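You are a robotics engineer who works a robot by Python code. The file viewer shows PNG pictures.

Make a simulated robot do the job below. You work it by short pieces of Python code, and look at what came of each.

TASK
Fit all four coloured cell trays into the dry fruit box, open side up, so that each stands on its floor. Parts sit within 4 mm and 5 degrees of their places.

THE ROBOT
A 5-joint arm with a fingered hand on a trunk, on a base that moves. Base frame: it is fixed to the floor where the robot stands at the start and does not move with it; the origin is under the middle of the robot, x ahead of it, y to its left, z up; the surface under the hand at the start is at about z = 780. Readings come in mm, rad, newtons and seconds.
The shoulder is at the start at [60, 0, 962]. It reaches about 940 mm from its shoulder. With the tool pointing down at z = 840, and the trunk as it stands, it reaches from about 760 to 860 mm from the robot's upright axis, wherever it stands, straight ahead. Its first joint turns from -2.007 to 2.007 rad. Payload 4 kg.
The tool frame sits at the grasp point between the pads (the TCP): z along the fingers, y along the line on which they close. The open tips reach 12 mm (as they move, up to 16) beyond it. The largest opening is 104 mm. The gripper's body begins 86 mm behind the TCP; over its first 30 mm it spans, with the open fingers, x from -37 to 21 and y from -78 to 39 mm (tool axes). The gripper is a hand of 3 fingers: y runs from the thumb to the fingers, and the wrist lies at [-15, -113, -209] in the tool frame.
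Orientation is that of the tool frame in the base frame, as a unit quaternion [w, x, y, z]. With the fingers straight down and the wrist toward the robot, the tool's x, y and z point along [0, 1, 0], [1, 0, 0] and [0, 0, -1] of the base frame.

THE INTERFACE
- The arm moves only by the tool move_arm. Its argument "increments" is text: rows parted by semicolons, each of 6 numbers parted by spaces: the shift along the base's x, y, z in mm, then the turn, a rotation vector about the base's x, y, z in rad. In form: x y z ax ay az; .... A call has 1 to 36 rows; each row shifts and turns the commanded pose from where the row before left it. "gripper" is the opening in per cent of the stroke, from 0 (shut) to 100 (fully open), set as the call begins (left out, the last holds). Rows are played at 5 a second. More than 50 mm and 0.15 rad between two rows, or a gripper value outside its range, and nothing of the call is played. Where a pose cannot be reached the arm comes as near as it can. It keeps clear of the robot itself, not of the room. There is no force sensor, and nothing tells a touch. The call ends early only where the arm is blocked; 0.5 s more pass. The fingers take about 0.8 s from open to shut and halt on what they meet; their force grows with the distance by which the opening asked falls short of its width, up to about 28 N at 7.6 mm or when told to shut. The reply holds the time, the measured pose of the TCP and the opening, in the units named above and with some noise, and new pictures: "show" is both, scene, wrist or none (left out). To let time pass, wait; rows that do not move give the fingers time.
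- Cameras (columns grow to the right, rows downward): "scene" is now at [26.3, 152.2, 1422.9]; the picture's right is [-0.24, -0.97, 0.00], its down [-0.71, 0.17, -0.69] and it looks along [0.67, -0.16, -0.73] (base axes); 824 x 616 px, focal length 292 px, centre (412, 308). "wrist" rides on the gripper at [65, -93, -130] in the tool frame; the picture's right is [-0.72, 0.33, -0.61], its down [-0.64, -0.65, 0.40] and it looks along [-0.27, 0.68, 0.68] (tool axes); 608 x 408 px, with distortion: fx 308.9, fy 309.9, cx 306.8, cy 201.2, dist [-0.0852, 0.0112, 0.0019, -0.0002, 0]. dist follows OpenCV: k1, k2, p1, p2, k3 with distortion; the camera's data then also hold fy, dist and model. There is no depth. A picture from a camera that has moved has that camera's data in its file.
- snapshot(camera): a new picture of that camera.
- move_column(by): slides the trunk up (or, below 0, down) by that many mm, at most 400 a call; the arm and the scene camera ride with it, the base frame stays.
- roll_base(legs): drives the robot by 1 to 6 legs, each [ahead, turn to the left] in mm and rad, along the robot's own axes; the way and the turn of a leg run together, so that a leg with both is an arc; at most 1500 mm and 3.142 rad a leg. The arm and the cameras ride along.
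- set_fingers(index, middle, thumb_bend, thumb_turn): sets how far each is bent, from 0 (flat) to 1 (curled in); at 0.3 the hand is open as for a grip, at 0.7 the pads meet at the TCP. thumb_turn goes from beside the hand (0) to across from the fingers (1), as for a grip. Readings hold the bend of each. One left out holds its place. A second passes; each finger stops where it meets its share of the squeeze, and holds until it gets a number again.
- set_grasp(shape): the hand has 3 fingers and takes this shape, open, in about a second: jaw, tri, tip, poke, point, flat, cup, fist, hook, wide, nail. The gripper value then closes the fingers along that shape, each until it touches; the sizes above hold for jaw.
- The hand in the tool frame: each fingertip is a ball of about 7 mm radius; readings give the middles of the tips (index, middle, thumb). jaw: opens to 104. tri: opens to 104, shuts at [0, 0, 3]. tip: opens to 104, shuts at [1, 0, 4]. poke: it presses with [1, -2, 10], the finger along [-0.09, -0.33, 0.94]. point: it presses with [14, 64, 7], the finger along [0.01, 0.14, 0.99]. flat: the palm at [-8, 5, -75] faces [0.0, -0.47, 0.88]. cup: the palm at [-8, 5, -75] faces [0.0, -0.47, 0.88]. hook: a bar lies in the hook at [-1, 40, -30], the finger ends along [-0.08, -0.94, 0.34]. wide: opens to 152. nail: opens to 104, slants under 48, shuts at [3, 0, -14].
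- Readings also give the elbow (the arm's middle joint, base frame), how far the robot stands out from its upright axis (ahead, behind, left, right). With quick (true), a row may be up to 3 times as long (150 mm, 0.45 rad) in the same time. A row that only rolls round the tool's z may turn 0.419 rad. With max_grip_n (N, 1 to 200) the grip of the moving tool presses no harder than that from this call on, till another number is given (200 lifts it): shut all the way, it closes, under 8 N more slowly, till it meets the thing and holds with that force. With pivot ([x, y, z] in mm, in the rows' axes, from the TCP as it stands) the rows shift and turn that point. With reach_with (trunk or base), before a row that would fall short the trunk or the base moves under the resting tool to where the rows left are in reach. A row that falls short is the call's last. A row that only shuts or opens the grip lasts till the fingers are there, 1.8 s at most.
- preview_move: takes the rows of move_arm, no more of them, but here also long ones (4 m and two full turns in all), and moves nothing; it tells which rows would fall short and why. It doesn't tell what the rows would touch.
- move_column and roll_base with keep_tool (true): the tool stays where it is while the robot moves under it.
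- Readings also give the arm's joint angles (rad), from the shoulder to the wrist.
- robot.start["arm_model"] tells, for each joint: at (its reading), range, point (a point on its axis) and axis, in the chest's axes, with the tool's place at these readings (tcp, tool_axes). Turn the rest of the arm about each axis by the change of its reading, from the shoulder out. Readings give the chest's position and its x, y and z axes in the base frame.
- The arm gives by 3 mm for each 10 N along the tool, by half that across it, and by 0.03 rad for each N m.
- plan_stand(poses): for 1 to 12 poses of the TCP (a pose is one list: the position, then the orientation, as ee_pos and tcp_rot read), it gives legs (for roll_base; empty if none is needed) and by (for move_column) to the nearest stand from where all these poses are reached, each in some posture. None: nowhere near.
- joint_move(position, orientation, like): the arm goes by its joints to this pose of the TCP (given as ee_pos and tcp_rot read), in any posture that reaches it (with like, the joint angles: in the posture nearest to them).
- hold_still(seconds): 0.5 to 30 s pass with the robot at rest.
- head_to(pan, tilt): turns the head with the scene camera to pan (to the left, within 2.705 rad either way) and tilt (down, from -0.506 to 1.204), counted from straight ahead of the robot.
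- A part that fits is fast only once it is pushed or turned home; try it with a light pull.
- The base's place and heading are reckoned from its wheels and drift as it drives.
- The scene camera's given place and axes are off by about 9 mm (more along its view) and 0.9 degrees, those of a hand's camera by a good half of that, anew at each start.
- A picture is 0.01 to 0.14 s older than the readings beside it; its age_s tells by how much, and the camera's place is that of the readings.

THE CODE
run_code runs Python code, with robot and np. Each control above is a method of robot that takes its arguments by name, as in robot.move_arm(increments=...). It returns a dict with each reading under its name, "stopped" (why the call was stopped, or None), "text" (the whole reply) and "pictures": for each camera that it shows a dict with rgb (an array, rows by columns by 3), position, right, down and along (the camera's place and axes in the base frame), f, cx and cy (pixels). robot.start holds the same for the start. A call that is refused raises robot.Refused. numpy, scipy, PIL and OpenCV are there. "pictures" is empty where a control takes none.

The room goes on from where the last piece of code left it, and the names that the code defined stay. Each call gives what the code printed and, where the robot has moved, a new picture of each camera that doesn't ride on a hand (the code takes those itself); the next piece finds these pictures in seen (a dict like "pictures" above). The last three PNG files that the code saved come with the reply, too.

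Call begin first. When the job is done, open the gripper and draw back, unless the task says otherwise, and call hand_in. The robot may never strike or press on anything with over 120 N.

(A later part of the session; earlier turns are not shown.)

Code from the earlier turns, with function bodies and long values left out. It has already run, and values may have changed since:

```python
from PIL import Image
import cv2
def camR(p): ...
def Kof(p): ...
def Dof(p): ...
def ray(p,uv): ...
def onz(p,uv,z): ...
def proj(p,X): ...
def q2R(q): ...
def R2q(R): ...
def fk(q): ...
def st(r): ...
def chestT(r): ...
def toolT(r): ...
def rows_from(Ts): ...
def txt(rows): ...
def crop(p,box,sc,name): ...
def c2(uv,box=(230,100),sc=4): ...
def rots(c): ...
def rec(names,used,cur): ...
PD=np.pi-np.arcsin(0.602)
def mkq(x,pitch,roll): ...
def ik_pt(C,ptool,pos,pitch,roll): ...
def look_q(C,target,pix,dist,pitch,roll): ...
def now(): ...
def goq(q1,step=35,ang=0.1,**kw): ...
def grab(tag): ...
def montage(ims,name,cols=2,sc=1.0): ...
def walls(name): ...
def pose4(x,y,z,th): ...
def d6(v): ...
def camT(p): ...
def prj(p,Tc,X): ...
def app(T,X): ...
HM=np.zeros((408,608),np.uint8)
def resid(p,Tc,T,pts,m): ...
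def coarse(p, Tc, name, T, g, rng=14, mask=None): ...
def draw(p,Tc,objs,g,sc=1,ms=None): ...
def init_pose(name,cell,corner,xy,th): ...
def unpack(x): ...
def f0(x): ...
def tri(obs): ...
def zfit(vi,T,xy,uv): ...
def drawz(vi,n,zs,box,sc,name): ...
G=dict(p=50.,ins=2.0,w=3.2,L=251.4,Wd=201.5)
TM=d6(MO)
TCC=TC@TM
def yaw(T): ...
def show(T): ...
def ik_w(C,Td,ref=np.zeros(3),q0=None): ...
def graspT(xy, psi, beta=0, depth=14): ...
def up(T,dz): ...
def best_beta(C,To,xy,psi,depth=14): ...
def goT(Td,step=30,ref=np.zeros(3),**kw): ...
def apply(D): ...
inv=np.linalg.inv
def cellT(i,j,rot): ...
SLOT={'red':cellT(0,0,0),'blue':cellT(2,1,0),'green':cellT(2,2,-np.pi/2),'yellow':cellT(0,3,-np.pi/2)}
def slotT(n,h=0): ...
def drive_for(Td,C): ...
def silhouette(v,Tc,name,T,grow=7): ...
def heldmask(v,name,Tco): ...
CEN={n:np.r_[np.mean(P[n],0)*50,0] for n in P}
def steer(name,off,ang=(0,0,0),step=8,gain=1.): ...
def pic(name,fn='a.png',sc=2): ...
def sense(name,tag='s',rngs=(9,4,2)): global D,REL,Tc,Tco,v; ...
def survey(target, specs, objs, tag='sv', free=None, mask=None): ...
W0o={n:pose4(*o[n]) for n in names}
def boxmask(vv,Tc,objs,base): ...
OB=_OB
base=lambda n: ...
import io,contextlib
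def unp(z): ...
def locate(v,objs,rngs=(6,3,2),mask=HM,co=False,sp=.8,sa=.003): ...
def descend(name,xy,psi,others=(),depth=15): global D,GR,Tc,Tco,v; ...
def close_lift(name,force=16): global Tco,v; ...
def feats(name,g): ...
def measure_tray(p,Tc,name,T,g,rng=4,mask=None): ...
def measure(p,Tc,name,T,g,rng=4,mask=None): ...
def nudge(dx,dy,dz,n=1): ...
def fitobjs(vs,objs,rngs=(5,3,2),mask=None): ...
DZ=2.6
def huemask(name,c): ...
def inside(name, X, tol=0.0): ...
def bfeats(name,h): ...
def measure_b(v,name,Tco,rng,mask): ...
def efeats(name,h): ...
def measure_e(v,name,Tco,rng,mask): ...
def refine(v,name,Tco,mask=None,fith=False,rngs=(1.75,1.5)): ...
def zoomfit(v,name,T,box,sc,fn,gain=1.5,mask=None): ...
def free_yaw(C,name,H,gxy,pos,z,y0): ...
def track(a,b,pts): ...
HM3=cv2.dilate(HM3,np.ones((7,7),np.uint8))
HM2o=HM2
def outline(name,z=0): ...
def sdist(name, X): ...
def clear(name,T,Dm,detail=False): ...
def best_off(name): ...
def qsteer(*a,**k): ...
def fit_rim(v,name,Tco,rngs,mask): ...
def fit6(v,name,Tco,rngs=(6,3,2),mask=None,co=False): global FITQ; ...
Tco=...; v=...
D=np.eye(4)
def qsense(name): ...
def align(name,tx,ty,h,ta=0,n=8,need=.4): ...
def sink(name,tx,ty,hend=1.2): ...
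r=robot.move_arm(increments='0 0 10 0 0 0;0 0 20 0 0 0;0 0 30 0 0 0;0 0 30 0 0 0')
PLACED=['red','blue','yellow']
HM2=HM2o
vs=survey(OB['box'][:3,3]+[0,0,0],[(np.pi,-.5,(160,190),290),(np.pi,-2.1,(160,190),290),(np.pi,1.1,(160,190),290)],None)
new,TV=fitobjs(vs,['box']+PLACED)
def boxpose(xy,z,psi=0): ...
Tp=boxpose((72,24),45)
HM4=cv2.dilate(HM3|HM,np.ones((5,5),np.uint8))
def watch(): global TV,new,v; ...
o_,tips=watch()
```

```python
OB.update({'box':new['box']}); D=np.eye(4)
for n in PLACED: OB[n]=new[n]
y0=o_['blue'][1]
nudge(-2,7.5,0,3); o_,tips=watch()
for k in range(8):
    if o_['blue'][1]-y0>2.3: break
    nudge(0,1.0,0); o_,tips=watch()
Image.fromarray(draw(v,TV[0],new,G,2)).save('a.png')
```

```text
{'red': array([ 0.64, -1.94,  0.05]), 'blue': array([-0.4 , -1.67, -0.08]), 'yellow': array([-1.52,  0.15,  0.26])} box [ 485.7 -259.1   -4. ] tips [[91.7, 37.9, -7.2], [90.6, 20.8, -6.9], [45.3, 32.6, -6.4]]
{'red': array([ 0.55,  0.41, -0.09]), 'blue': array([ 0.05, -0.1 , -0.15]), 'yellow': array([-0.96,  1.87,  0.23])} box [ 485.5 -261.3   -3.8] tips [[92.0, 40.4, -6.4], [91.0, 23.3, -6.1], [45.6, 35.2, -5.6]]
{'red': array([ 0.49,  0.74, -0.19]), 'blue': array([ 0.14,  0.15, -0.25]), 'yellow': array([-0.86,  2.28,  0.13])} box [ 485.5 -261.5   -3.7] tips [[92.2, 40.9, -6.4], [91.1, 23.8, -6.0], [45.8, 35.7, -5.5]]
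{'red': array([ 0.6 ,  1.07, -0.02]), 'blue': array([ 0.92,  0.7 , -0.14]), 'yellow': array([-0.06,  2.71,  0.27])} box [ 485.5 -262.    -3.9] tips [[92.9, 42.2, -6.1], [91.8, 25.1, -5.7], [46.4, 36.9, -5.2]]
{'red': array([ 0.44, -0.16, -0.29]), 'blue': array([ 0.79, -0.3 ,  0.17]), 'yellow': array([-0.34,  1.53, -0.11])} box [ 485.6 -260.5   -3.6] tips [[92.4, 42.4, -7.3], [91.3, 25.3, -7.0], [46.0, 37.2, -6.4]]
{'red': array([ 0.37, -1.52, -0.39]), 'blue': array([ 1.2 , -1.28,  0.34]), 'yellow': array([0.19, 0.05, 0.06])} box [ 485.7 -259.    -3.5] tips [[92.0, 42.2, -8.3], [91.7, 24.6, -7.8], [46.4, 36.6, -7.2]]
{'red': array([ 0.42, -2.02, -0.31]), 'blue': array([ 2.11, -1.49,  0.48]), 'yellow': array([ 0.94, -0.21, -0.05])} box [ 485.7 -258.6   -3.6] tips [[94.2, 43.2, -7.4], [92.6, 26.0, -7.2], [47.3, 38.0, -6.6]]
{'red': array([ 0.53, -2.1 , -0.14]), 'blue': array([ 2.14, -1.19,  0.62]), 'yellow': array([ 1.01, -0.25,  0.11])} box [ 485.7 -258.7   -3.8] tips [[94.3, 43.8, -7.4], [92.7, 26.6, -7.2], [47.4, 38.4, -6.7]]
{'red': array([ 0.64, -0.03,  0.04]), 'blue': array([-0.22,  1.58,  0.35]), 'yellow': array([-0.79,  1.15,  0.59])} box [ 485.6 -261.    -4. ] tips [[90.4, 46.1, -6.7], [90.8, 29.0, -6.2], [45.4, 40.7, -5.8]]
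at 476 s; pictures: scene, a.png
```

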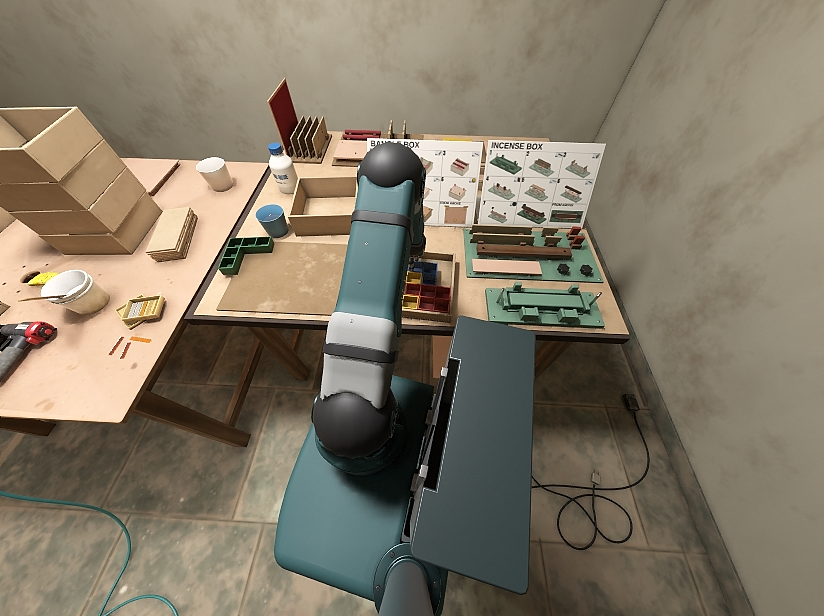

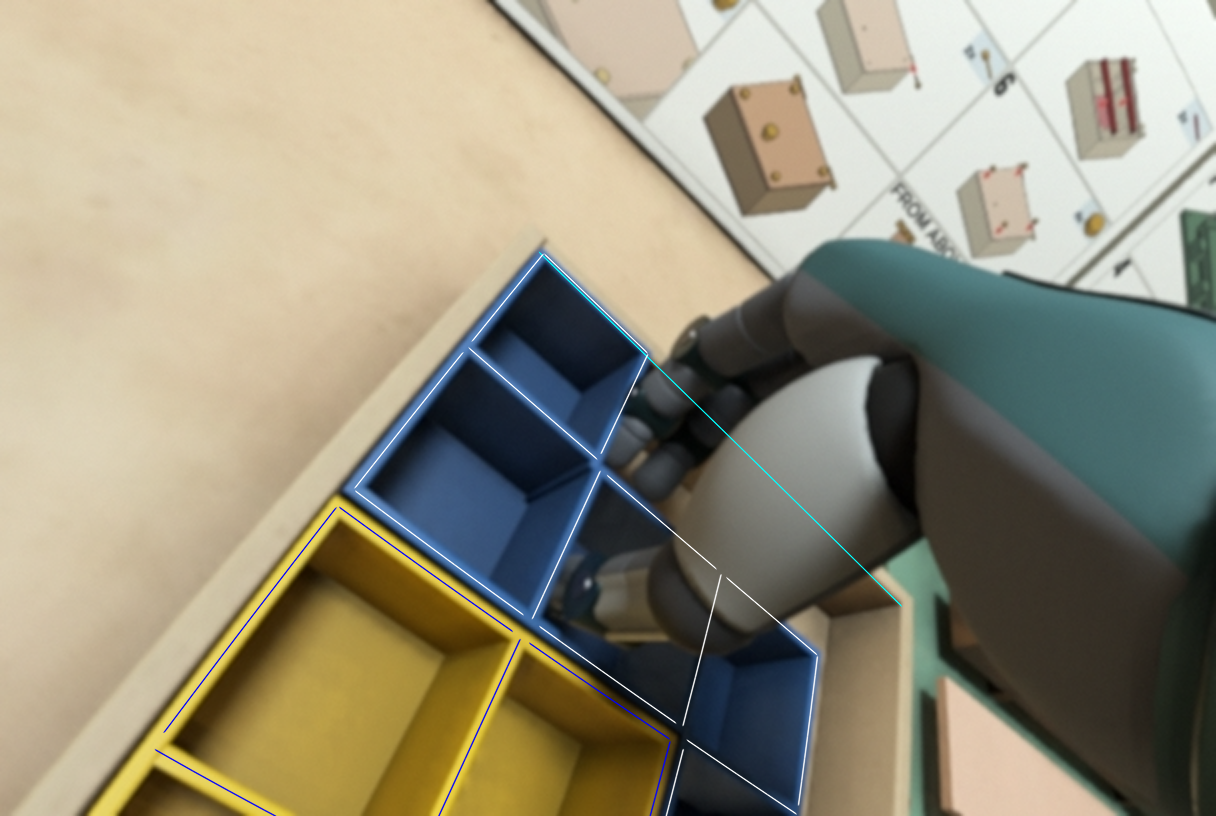

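```python
nudge(0,-6,0,2); nudge(-5.5,0,0,2); o_,tips=watch()
for k in range(9):
    rel=o_['blue']-o_['yellow']; print('rel',rel)
    if rel[0]<-.6: break
    nudge(-1.0,0,0); o_,tips=watch()
nudge(-.6,0,0); o_,tips=watch(); print(o_['blue']-o_['yellow'])
nudge(6,0,0,2); nudge(0,0,90,4)
vs=survey(OB['box'][:3,3]+[0,0,0],[(np.pi,-.5,(160,190),290),(np.pi,-2.1,(160,190),290),(np.pi,1.1,(160,190),290)],None)
new,TV=fitobjs(vs,['box']+PLACED); print(show(new['box']),show(OB['box']))
montage([draw(a,b,new,G,1.5) for a,b in zip(vs[:2],TV)],'m.png')
```

```text
{'red': array([ 0.4 , -1.41, -0.35]), 'blue': array([0.46, 0.13, 0.01]), 'yellow': array([-0.21,  0.39,  0.21])} box [ 485.7 -259.1   -3.6] tips [[87.3, 39.4, -7.7], [86.6, 22.4, -7.3], [41.3, 34.5, -6.8]]
rel [ 0.67 -0.26 -0.2 ]
{'red': array([ 0.55, -3.09, -0.1 ]), 'blue': array([-1.44, -0.85,  0.24]), 'yellow': array([-0.85, -0.73,  0.26])} box [ 485.8 -257.7   -3.8] tips [[85.2, 38.7, -8.0], [84.6, 21.7, -7.6], [39.2, 33.6, -7.2]]
rel [-0.59 -0.12 -0.02]
{'red': array([ 0.73, -3.76,  0.19]), 'blue': array([-2.04, -1.2 ,  0.43]), 'yellow': array([-1.36, -1.32,  0.4 ])} box [ 485.8 -257.4   -4.1] tips [[84.7, 38.6, -7.9], [84.2, 21.6, -7.5], [38.8, 33.2, -7.1]]
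rel [-0.68  0.12  0.03]
{'red': array([ 0.67, -3.51,  0.09]), 'blue': array([-1.95, -1.12,  0.33]), 'yellow': array([-1.15, -1.16,  0.42])} box [ 485.8 -257.6   -4. ] tips [[84.8, 38.7, -7.7], [84.2, 21.7, -7.3], [38.8, 33.4, -6.9]]
[-0.8   0.04 -0.09]
n [(0, 'box', 14), (0, 'red', 75), (0, 'blue', 80), (0, 'yellow', 69), (1, 'box', 20), (1, 'red', 75), (1, 'blue', 59), (1, 'yellow', 69), (2, 'box', 21), (2, 'red', 66), (2, 'blue', 70), (2, 'yellow', 80)] res 0.08977519781248769
red off [-0.66 -0.91 -0.49] yaw 0.24
blue off [-1.51 -0.2   0.02] yaw 0.21
yellow off [-0.86  0.36 -0.14] yaw 0.19
[ 486.258 -258.649  822.515    0.       0.      -3.826] [ 485.571 -260.75   822.676    0.       0.      -3.945]
at 501 s; pictures: scene, m.png
```

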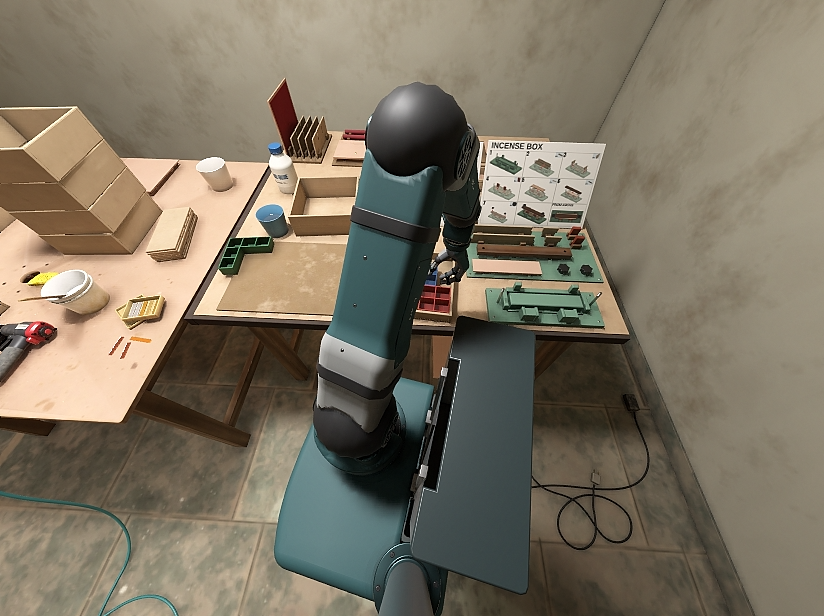

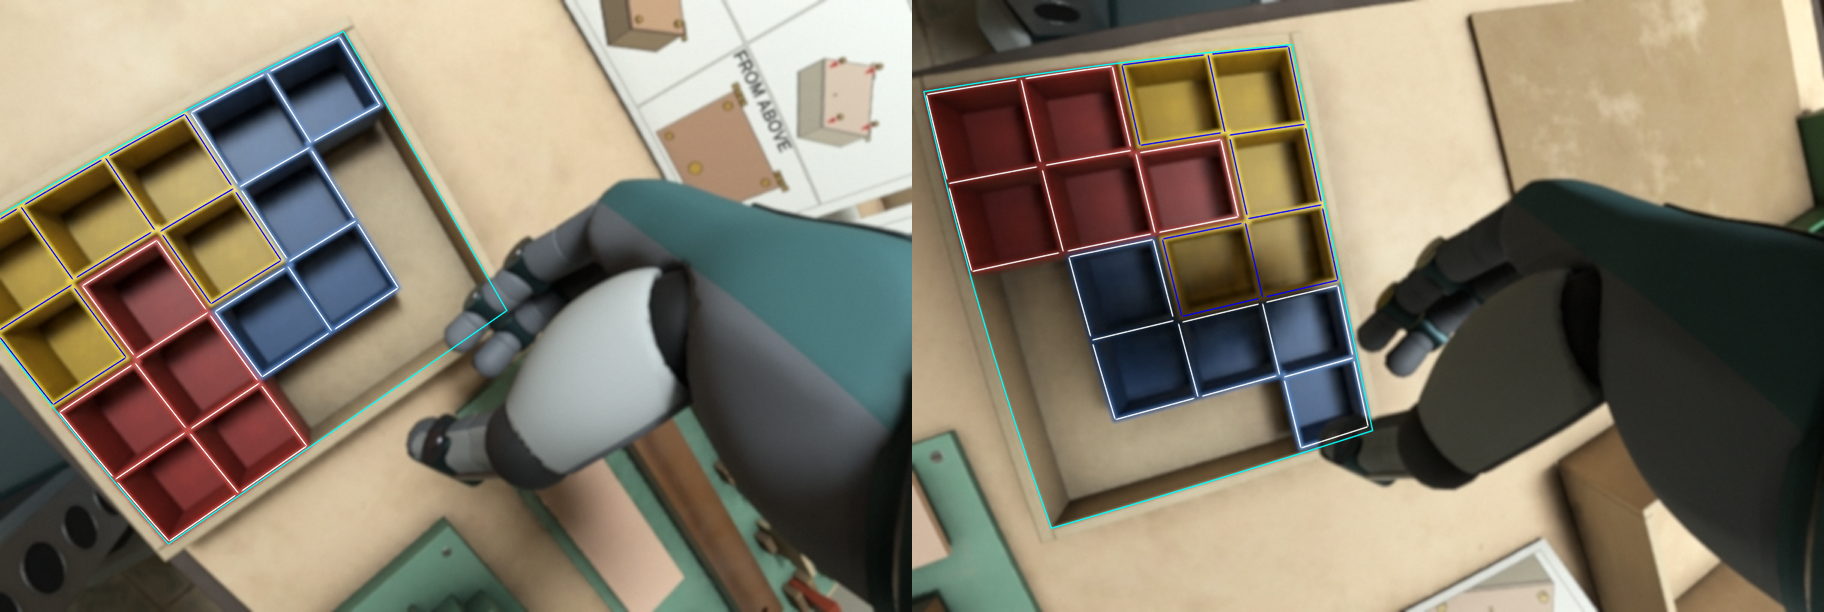

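```python
OB.update(new); print(best_off('green'))
cup,e_=tri([(11,(300,12)),(13,(461,93))]); print('cup rim centre (start frame)',cup,e_, 'in green frame',app(inv(W0o['green']),cup))
r=now(); C=chestT(r)
GR=graspT((50,98.5),0,np.radians(17.5),15)
d,sol,cp=drive_for(OB['green']@GR,C); print(d,sol,cp)
q,ok=ik_pt(C,np.zeros(3),np.array([460,-50,990.]),PD,0); r=goq(q,gripper=68)
r=robot.roll_base(legs=[[d,0]]); st(r); C=chestT(r)
b=best_beta(C,OB['green'],(50,98.5),0,15); GR=graspT((50,98.5),0,b,15); print(np.degrees(b))
r=goT(up(OB['green']@GR,150)); r=goT(up(OB['green']@GR,85))
v=grab('pre'); D,Tc=locate(v,['green'],mask=HM2,co=True)
Image.fromarray(draw(v,Tc,{'green':D@OB['green']},G,2)).save('a.png')
```

```text
(np.float64(0.8013462391192302), np.float64(-6.661338147750939e-16), np.float64(-0.4500000000000004), 0, array([1.5 , 1.05, 1.38, 0.99]))
cup rim centre (start frame) [708.513 336.472 877.36 ] 2.9136600238791175 in green frame [[183.464 -16.388  51.736]]
256.5121516982474 (array([ 0.871,  1.04 ,  0.   ,  1.594,  0.   , -0.198,  0.482]), True, array([-0., -0.])) [  -2.088   14.844 1161.6  ]
{'time': 508.6, 'stopped': None, 'ee_pos': [509.5, 205.4, 988.4], 'tcp_rot': [0.001, 0.624, 0.782, -0.001], 'finger_gap': 71.2, 'joint angles': [1.159, 0.38, 0.0, 2.124, 0.0, -0.01, -0.002], 'robot x, y, heading': [1.3, 21.1, 1.382], 'chest position': [-1.7, 17.8, 1160.0]}
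17.3198193798487
locate {'green': 26} shift [-1.27  7.99] deg -0.08 cam [ 0.3 -0.5 -0.7 -1.3 -0.4 -0.3] res 0.12
at 514 s; pictures: scene, a.png
```

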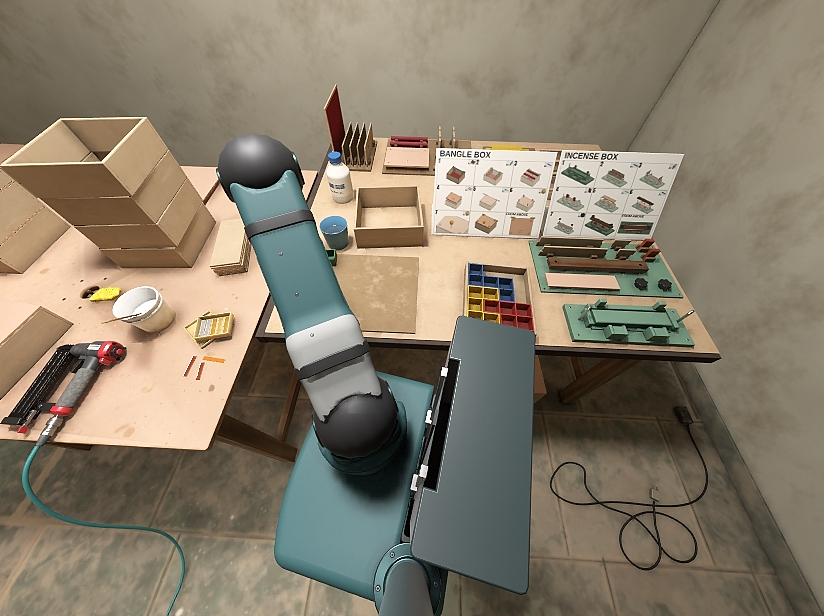

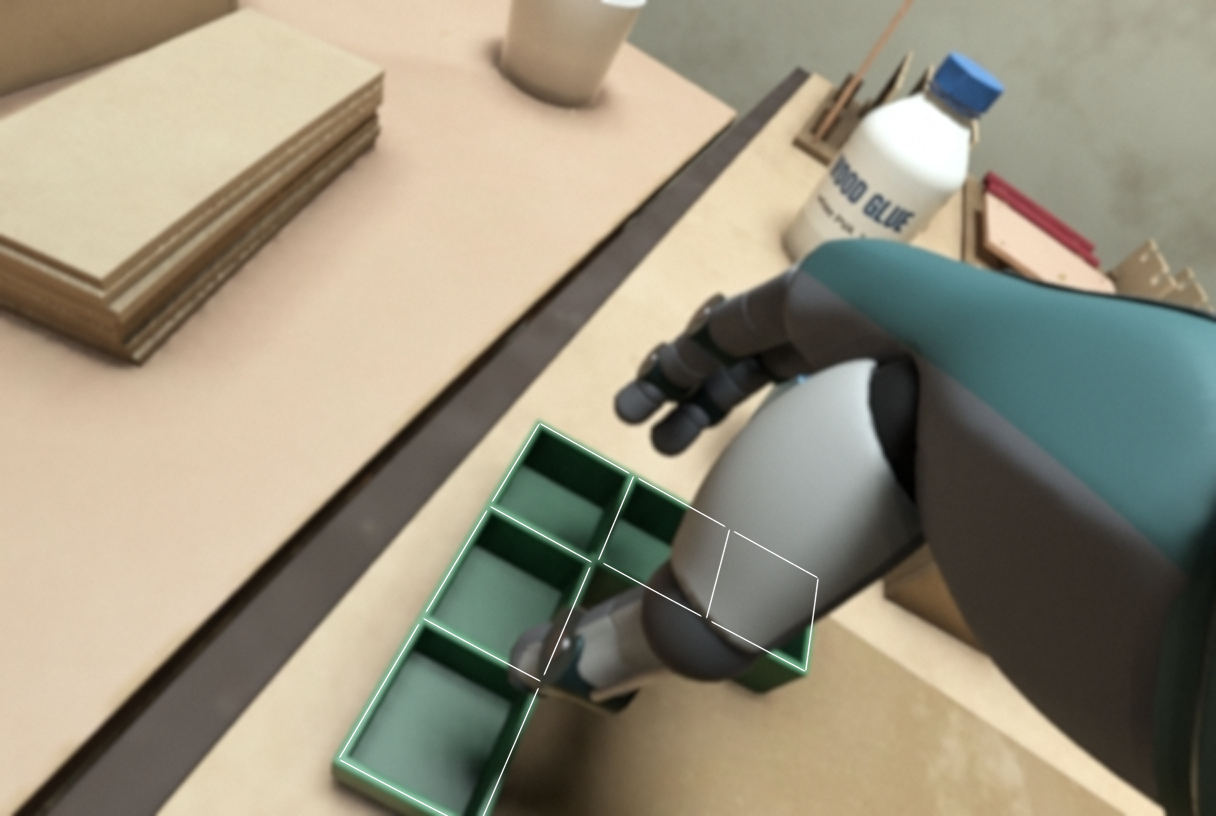

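```python
apply(D)
descend('green',(50,102.5),0,[],depth=15)
e=(inv(OB['green'])@Tc@inv(TCC))[:3,3]-GR[:3,3]; print(e)
if np.abs(e).max()<2.5:
    HM2=HM3; close_lift('green',force=22)
```

```text
beta 18.224606686347858
locate {'green': 18} shift [-0.88  1.35] deg -0.04 cam [ 0.3 -0.6 -0.8  1.1 -1.6  1.9] res 0.09
tool in tray [  54.762  103.284   27.049 -179.989  -18.593   89.736] [ 50.    102.545 -11.3   180.    -18.225  90.   ]
locate {'green': 10} shift [0.72 0.31] deg -0.09 cam [-0.1  0.1  0.2 -0.1 -0.1  0.1] res 0.03
tool in tray [  51.76   102.271  -10.16  -179.997  -18.53    89.794] [ 50.    102.545 -11.3   180.    -18.225  90.   ]
fit6 green inl 10 of 10 move [-0.08  0.    0.03  0.09  0.04 -0.01] sd [0.49 0.07 1.1  1.   0.83 0.11]
[ 1.76  -0.275  1.14 ]
45.7 [0.54, 0.53, 0.54, 1.0] [[6.3, 29.4, 4.7], [-10.8, 29.5, 4.7], [0.0, -33.6, 2.8]]
fit6 green inl 11 of 11 move [-0.4  -0.38  0.48 -0.16  0.01 -0.1 ] sd [0.41 0.06 0.5  0.96 0.29 0.1 ]
tray in world [524.25  321.902 826.52   -0.067   0.036   7.082]
fit6 green inl 9 of 9 move [ 0.42 -0.23 -0.43  0.1  -0.09 -0.  ] sd [0.38 0.06 0.47 0.94 0.27 0.08]
tray in world [524.381 321.032 855.572   0.033   0.058   6.909]
43.9 [[6.3, 29.4, 4.7], [-10.8, 29.5, 4.7], [0.0, -33.6, 2.8]]
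at 524 s; pictures: scene, m.png, m2.png
```

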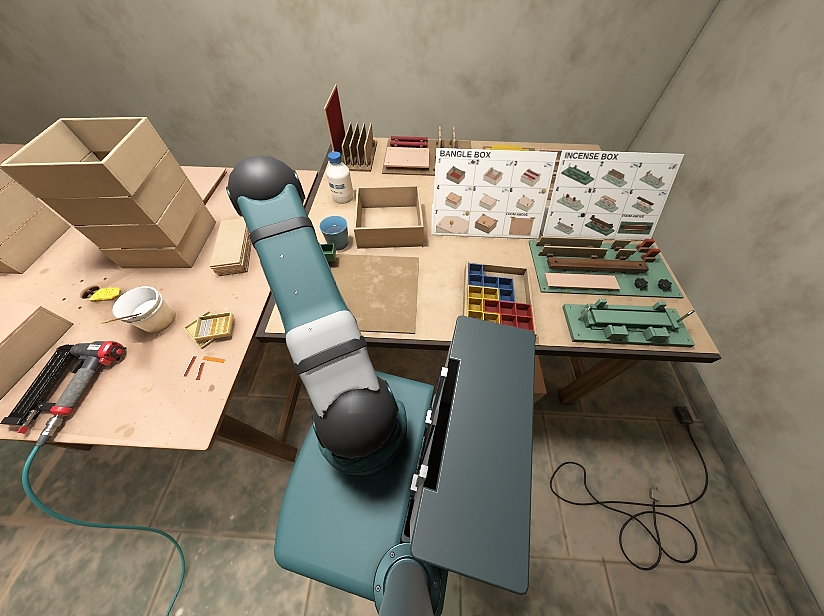

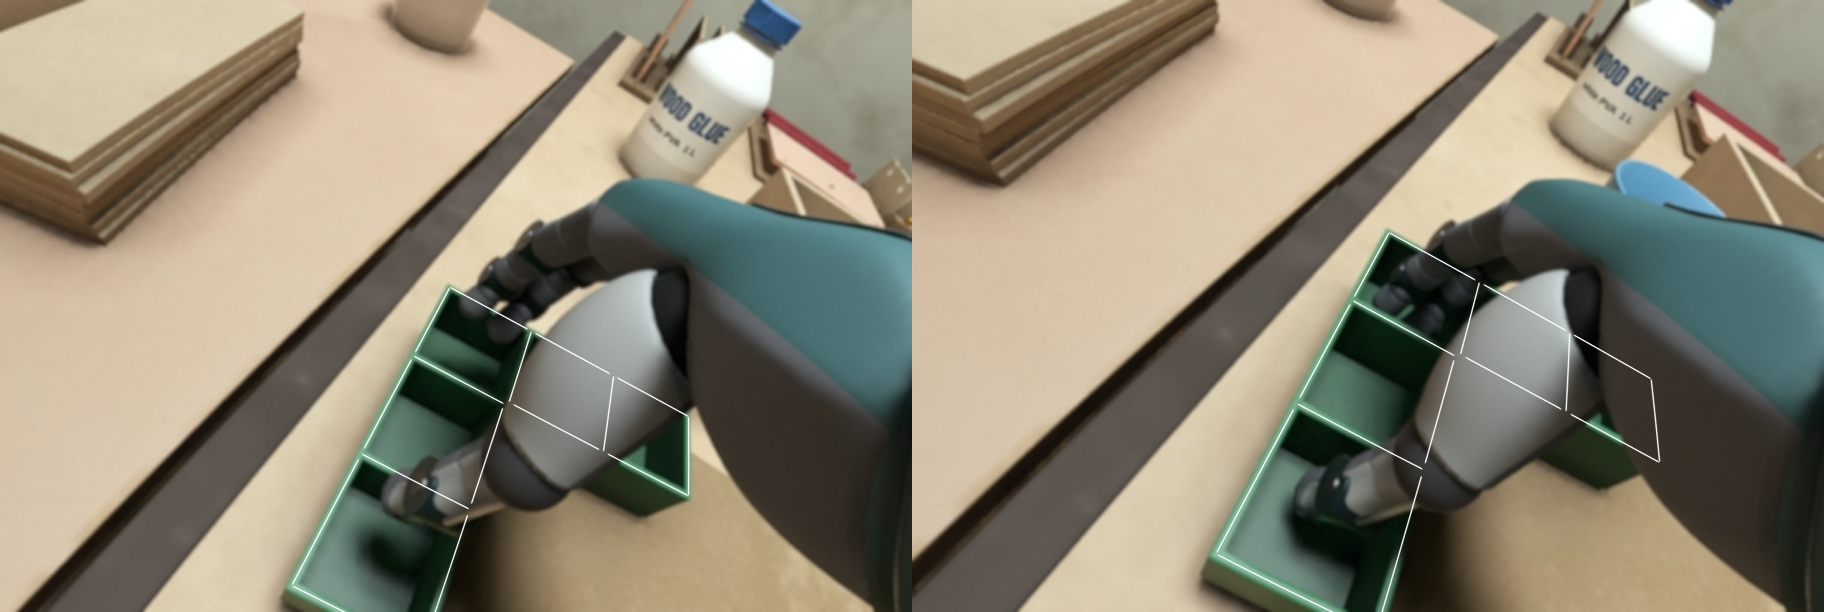

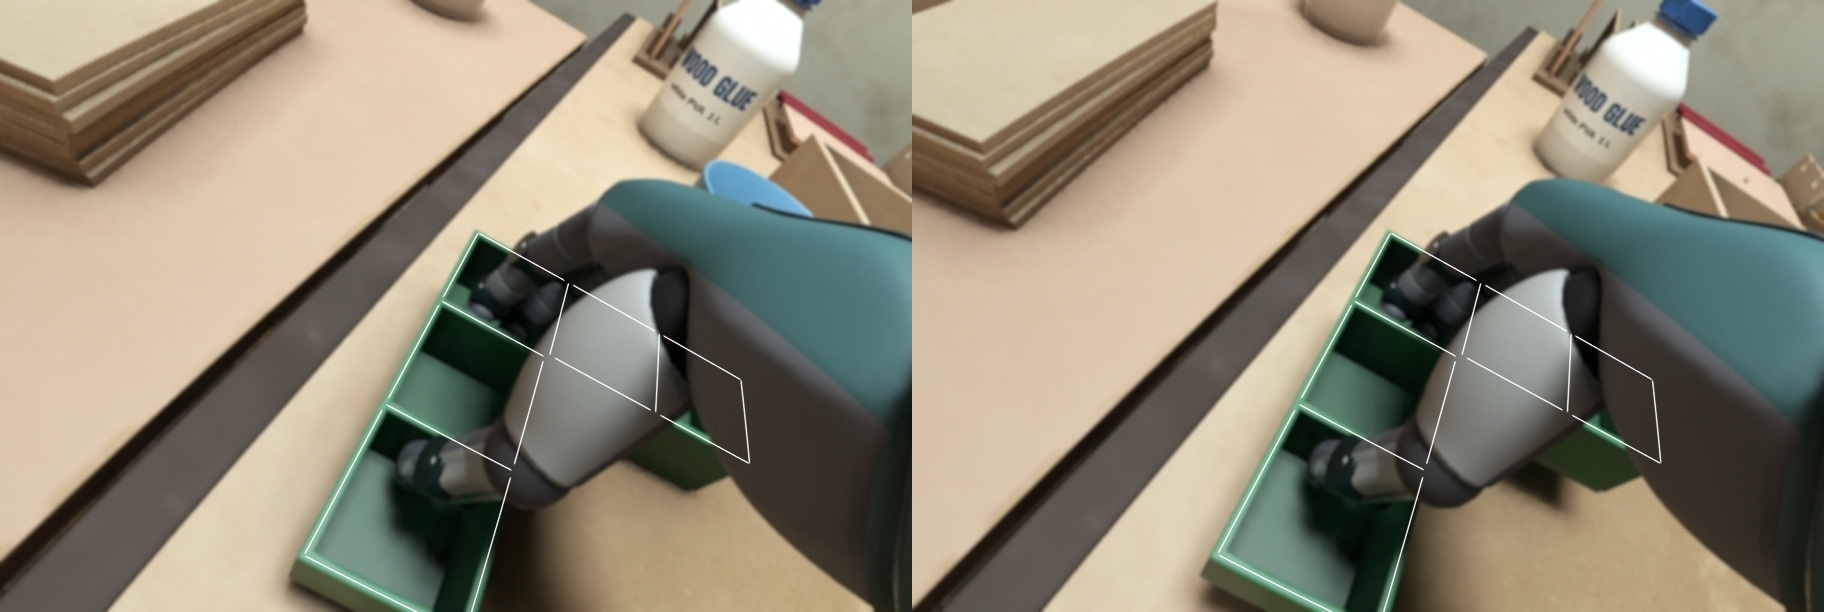

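```python
r=now(); C=chestT(r); q=np.array(r['joint angles']); p0=np.array(r['ee_pos'])
sh=(C@[60,0,0,1])[:3]; u=p0-sh; u[2]=0; u/=np.linalg.norm(u)
q1,ok=ik_pt(C,np.zeros(3),p0-u*130+[0,0,35],q[1]+q[3]+q[5],q[6]); assert ok; goq(q1,step=15)
q1,ok=ik_pt(C,np.zeros(3),np.array([440,120,890.]),q[1]+q[3]+q[5],q[6]); assert ok; goq(q1,step=20)
r=robot.roll_base(legs=[[110,0]]); st(r)
v=grab('moved'); Tco=fit6(v,'green',Tco); Tco=refine(v,'green',Tco); H=TCC@Tco; print(show(camT(v)@TM@Tco))
C=chestT(v['r']); Tput=free_yaw(C,'green',H,(50,100),(428,130),825.7,-.6); print(show(Tput),ik_w(C,Tput@inv(H)))
G2=graspT((100,50),np.pi/2,np.radians(-17),15); print(drive_for(Tput@G2,C))
r=goT(up(Tput,25)@inv(H),step=15)
v=grab('put'); Tco=fit6(v,'green',Tco); Tco=refine(v,'green',Tco); Tc=camT(v)@TM; print(show(Tc@Tco))
Image.fromarray(draw(v,Tc,{'green':Tc@Tco},G,2)).save('a.png')
```

```text
{'time': 533.1, 'stopped': None, 'ee_pos': [460.1, 228.5, 891.7], 'tcp_rot': [-0.088, 0.813, 0.561, 0.13], 'finger_gap': 43.6, 'joint angles': [1.353, 0.55, 0.0, 2.459, 0.0, -0.578, 0.497], 'robot x, y, heading': [22.0, 127.6, 1.381], 'chest position': [20.0, 126.2, 1161.3]}
fit6 green inl 22 of 23 move [-0.3   0.28 -0.74  1.82  0.31  0.46] sd [0.14 0.05 0.49 0.75 0.31 0.04]
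refine 50 23 res 0.42 move [ 0.11  0.04 -0.14  0.02 -0.02  0.05 -0.  ] sd [0.11 0.05 0.19 0.18 0.16 0.05 0.01]
[374.91  149.739 897.874   1.607   0.187 -20.328]
[332.628  71.654 825.7     0.      0.    -31.978] (array([ 1.587,  0.813,  0.   ,  2.442,  0.   , -0.817,  0.459]), True, array([-0.,  0.]))
(np.float64(-507.49118042989227), (array([ 0.738,  1.003,  0.   ,  1.641,  0.   , -0.205, -0.47 ]), True, array([-0., -0.])), array([ -75.865, -372.556, 1161.3  ]))
fit6 green inl 23 of 23 move [-0.13 -0.01 -0.02  0.24  0.15 -0.01] sd [0.13 0.04 0.32 0.58 0.2  0.04]
refine 53 24 res 0.39 move [ 0.13  0.01 -0.05 -0.08 -0.13  0.06 -0.  ] sd [0.09 0.04 0.16 0.17 0.13 0.04 0.01]
[334.925  73.731 848.745   0.312  -0.207 -31.817]
at 537 s; pictures: scene, a.png
```

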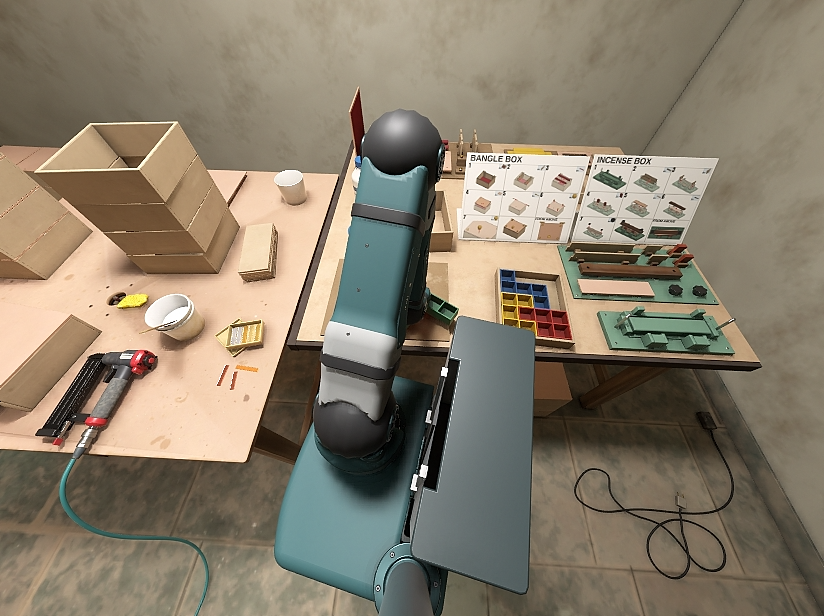

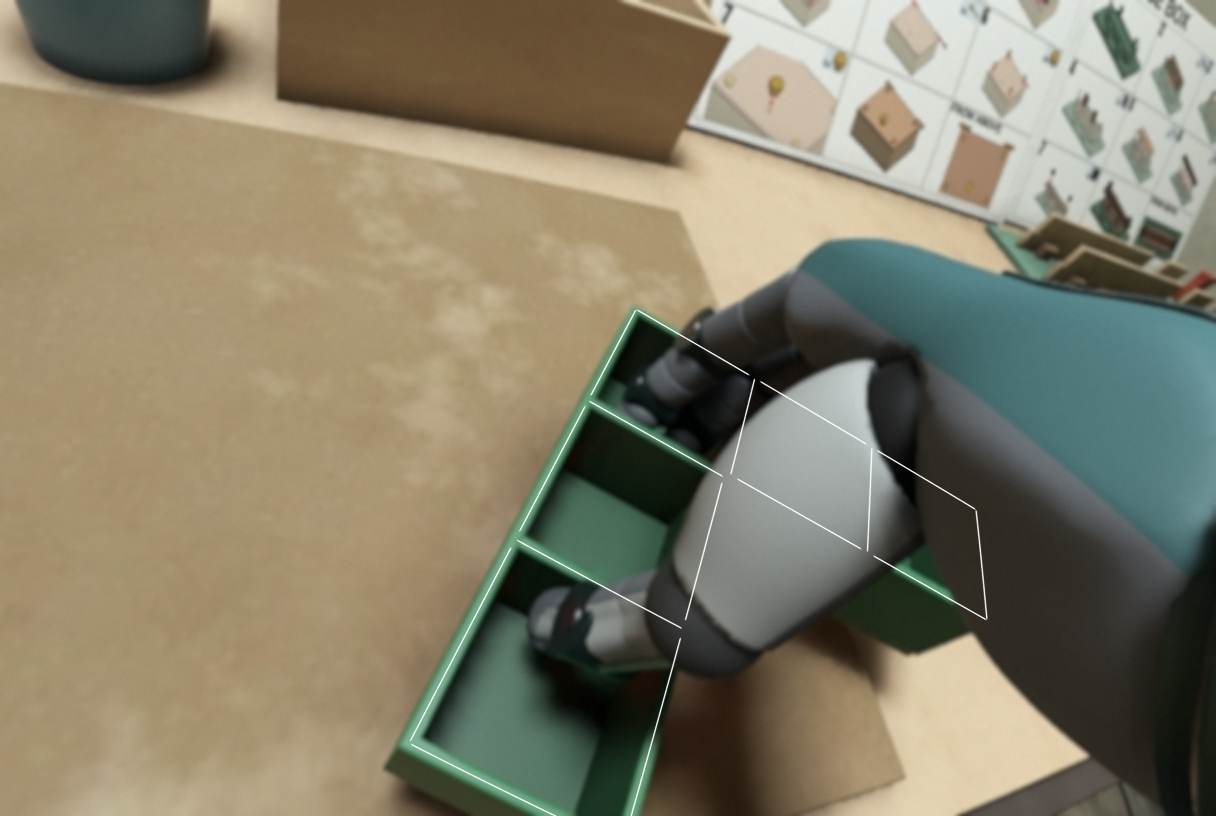

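```python
dz=(Tc@Tco)[2,3]-825.7
robot.move_arm(increments=txt([[0,0,-(dz-3)/2,0,0,0]]*2+[[0,0,-2,0,0,0],[0,0,-1.2,0,0,0]]))
v=grab('put'); Tco=fit6(v,'green',Tco); OB['green']=camT(v)@TM@Tco; print(show(OB['green'])); OB['green']=pose4(*OB['green'][:2,3],825.7,yaw(OB['green']))
r=robot.move_arm(increments='0 0 0 0 0 0;0 0 0 0 0 0',gripper=64); print(r['finger_gap'])
r=robot.move_arm(increments='0 0 10 0 0 0;0 0 20 0 0 0;0 0 30 0 0 0;0 0 30 0 0 0'); HM2=HM2o
vs=survey(np.array([440,80,825.]),[(np.pi-.1,-.3,(170,220),290)],None); v=vs[0]
new,TV=fitobjs(vs,['green']); OB.update(new); print(show(OB['green']))
Image.fromarray(draw(v,TV[0],OB,G,2)).save('a.png')
```

```text
fit6 green inl 22 of 22 move [-0.09  0.    0.1   0.02  0.12 -0.04] sd [0.14 0.04 0.33 0.6  0.21 0.04]
[334.872  72.457 827.415   0.279  -0.132 -31.974]
67.0
n [(0, 'green', 80)] res 0.05715568523770541
[334.868  72.146 824.578   0.      0.    -32.052]
at 545 s; pictures: scene, a.png
```

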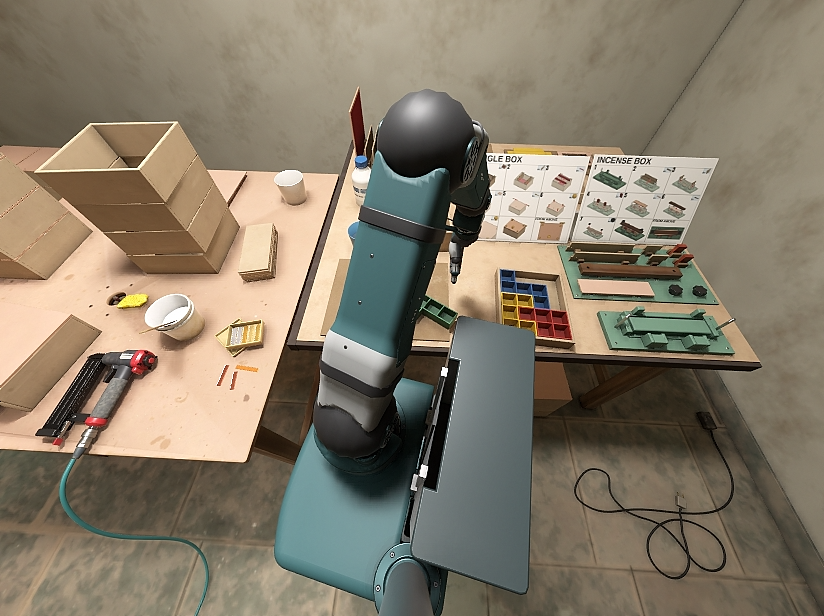

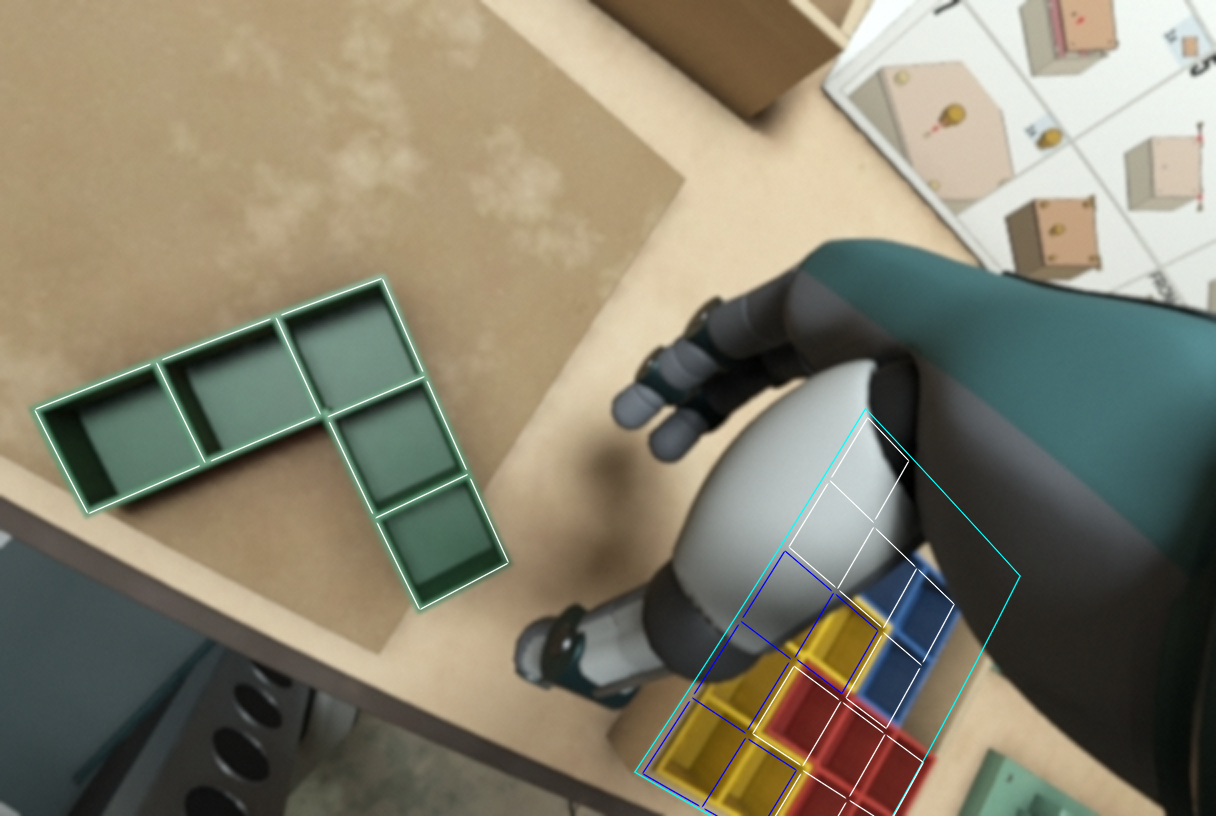

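```python
OB['green'][2,3]=825.6
Tg=OB['green'].copy(); D,Tc=locate(v,['yellow','red','box'],mask=HM2,co=True,rngs=(8,4,2)); apply(D); OB['green']=Tg
r=now(); C=chestT(r)
q,ok=ik_pt(C,np.zeros(3),np.array([520,350,990.]),PD,0); r=goq(q,gripper=68)
r=robot.roll_base(legs=[[-478,0]]); st(r); C=chestT(r)
b=best_beta(C,OB['green'],(101.5,50),np.pi/2,15); GR=graspT((101.5,50),np.pi/2,b,15); print(np.degrees(b))
r=goT(up(OB['green']@GR,150)); r=goT(up(OB['green']@GR,85))
v=grab('pre'); D,Tc=locate(v,['green'],mask=HM2,co=True); apply(D)
descend('green',(101.5,50),np.pi/2,[],depth=15)
e=(inv(OB['green'])@Tc@inv(TCC))[:3,3]-GR[:3,3]; print(e)
```

```text
locate {'yellow': 45, 'red': 50, 'box': 0} shift [ 6.39 -6.31] deg 0.27 cam [ 0.   0.  -0.1  0.7  0.5  0.3] res 0.11
{'time': 551.5, 'stopped': None, 'ee_pos': [427.1, -129.1, 989.7], 'tcp_rot': [0.002, 0.59, 0.807, 0.0], 'finger_gap': 70.5, 'joint angles': [1.091, 0.379, 0.0, 2.128, 0.0, -0.012, -0.005], 'robot x, y, heading': [-67.3, -349.0, 1.395], 'chest position': [-70.0, -355.6, 1161.9]}
-17.913492985733303
locate {'green': 64} shift [-0.77 -3.7 ] deg 0.19 cam [ 0.  -0.  -0.  -0.2 -1.6  0.2] res 0.05
beta -18.388315831312585
locate {'green': 50} shift [-0.4   1.58] deg -0.11 cam [ 0.4 -0.1 -0.2  1.2 -2.2  3.1] res 0.05
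tool in tray [  99.721   50.581   24.753 -179.989   18.067  179.887] [ 99.257  50.    -12.057 180.     18.388 180.   ]
locate {'green': 25} shift [-0.21 -1.26] deg 0.13 cam [ 0.2 -0.  -0.1  0.2  1.2 -0.1] res 0.02
tool in tray [ 98.167  54.494 -12.164 179.82   18.082 179.772] [ 99.257  50.    -12.057 180.     18.388 180.   ]
fit6 green inl 25 of 25 move [ 0.02  0.02 -0.01 -0.01  0.03  0.04] sd [0.12 0.3  0.23 0.1  0.14 0.19]
[-1.091  4.494 -0.107]
at 563 s; pictures: scene, m.png
```

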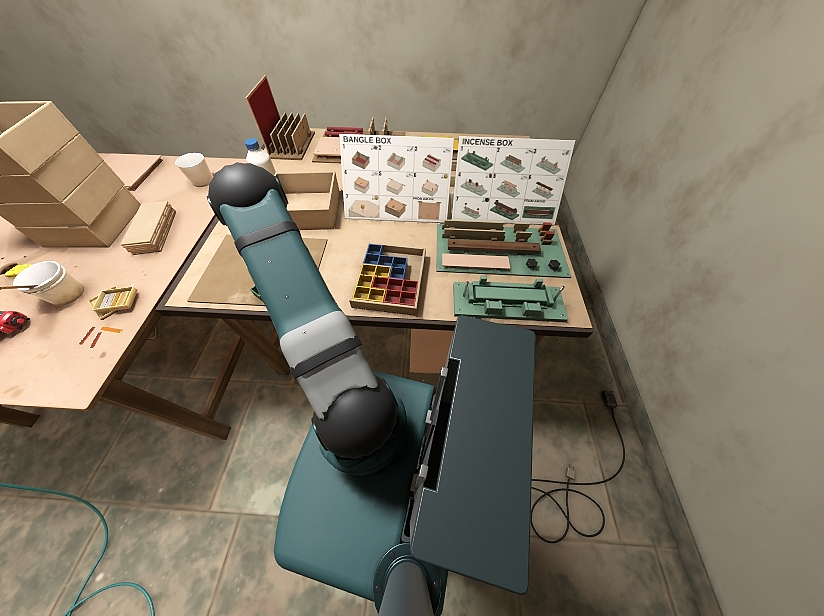

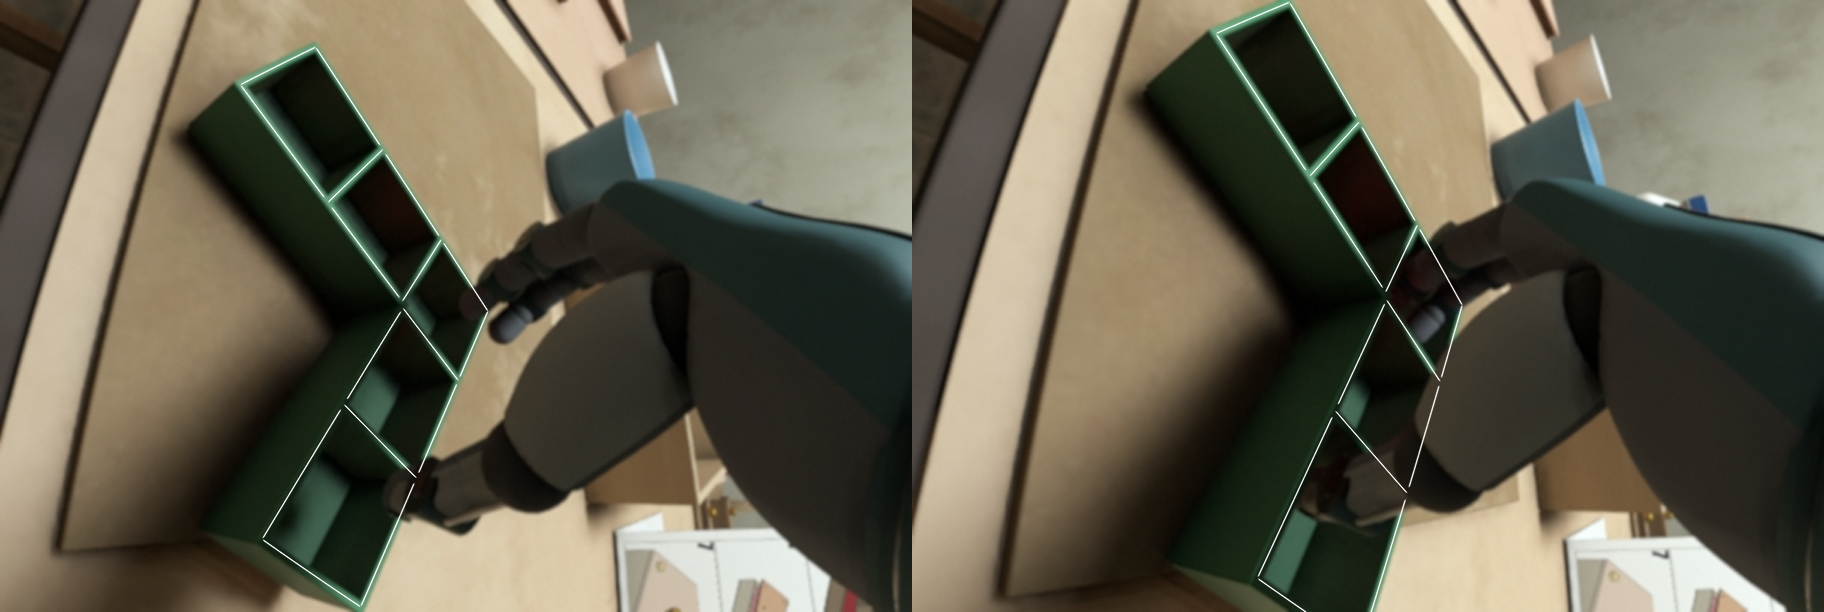

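```python
dd=OB['green'][:3,:3]@np.array([.7,-4,0]); robot.move_arm(increments=txt([np.r_[dd,0,0,0]]))
v=grab('pre'); Tco=fit6(v,'green',inv(camT(v)@TM)@OB['green']); print(show(inv(Tco)@inv(TCC)))
HM2=HM3; close_lift('green',force=22)
robot.move_arm(increments='0 0 20 0 0 0;0 0 20 0 0 0')
r=now(); C=chestT(r); q=np.array(r['joint angles'])
q1,ok=ik_pt(C,np.zeros(3),np.array([410,-180,940.]),q[1]+q[3]+q[5],q[6]); print(q1,ok)
qm,ok2=ik_pt(C,np.zeros(3),np.array([440,40,940.]),q[1]+q[3]+q[5],q[6]); assert ok and ok2
goq(qm,step=20); goq(q1,step=20)
r=robot.roll_base(legs=[[430,0]]); st(r)
v=grab('moved'); Tco=fit6(v,'green',Tco); H=TCC@Tco; print(show(camT(v)@TM@Tco))
C=chestT(v['r']); Tput=free_yaw(C,'green',H,(100,50),(470,130),825.7,-1.2); print(show(Tput),ik_w(C,Tput@inv(H)))
r=goT(up(Tput,25)@inv(H),step=15)
v=grab('put'); Tco=fit6(v,'green',Tco); Tc=camT(v)@TM; print(show(Tc@Tco))
Image.fromarray(draw(v,Tc,{'green':Tc@Tco},G,2)).save('a.png')
```

```text
fit6 green inl 26 of 26 move [-1.74  0.24 -0.41 -0.09 -0.    0.03] sd [0.11 0.27 0.21 0.11 0.13 0.2 ]
[ 99.336  50.589 -12.585 179.867  18.148 179.742]
44.6 [0.53, 0.53, 0.54, 1.0] [[5.9, 29.0, 4.2], [-11.2, 30.0, 3.6], [0.1, -32.5, 3.0]]
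fit6 green inl 26 of 27 move [-0.1  -0.4   0.18  0.15 -0.12 -0.27] sd [0.11 0.25 0.19 0.1  0.13 0.21]
tray in world [331.871  69.819 825.197  -0.014  -0.105 -32.088]
fit6 green inl 29 of 29 move [-0.42 -0.08 -0.91  0.15 -1.48  0.05] sd [0.1  0.21 0.12 0.06 0.13 0.17]
tray in world [332.887  68.523 850.702   0.135  -1.773 -32.064]
43.9 [[5.9, 29.0, 4.2], [-11.2, 30.0, 3.6], [0.1, -32.5, 3.0]]
[ 1.145  0.441  0.     2.279  0.    -0.289 -0.504] True
{'time': 576.4, 'stopped': None, 'ee_pos': [484.1, 243.3, 939.6], 'tcp_rot': [0.142, 0.439, 0.884, -0.072], 'finger_gap': 43.1, 'joint angles': [1.143, 0.436, 0.0, 2.285, 0.0, -0.286, -0.506], 'robot x, y, heading': [7.6, 71.7, 1.397], 'chest position': [6.1, 68.3, 1160.5]}
fit6 green inl 23 of 24 move [-0.11 -0.24 -0.17 -0.27  0.18  0.1 ] sd [0.12 0.28 0.16 0.08 0.15 0.19]
[382.7   293.087 950.792  -0.261  -1.497 -52.977]
[386.765 204.645 825.7     0.      0.    -68.451] (array([ 1.384,  0.802,  0.   ,  2.275,  0.   , -0.637, -0.462]), True, array([-0.,  0.]))
fit6 green inl 35 of 35 move [-0.08  0.1  -0.17 -0.   -0.31 -0.08] sd [0.09 0.17 0.1  0.05 0.12 0.16]
[386.235 206.267 851.903   0.127  -0.358 -68.57 ]
at 581 s; pictures: scene, m2.png, a.png
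```

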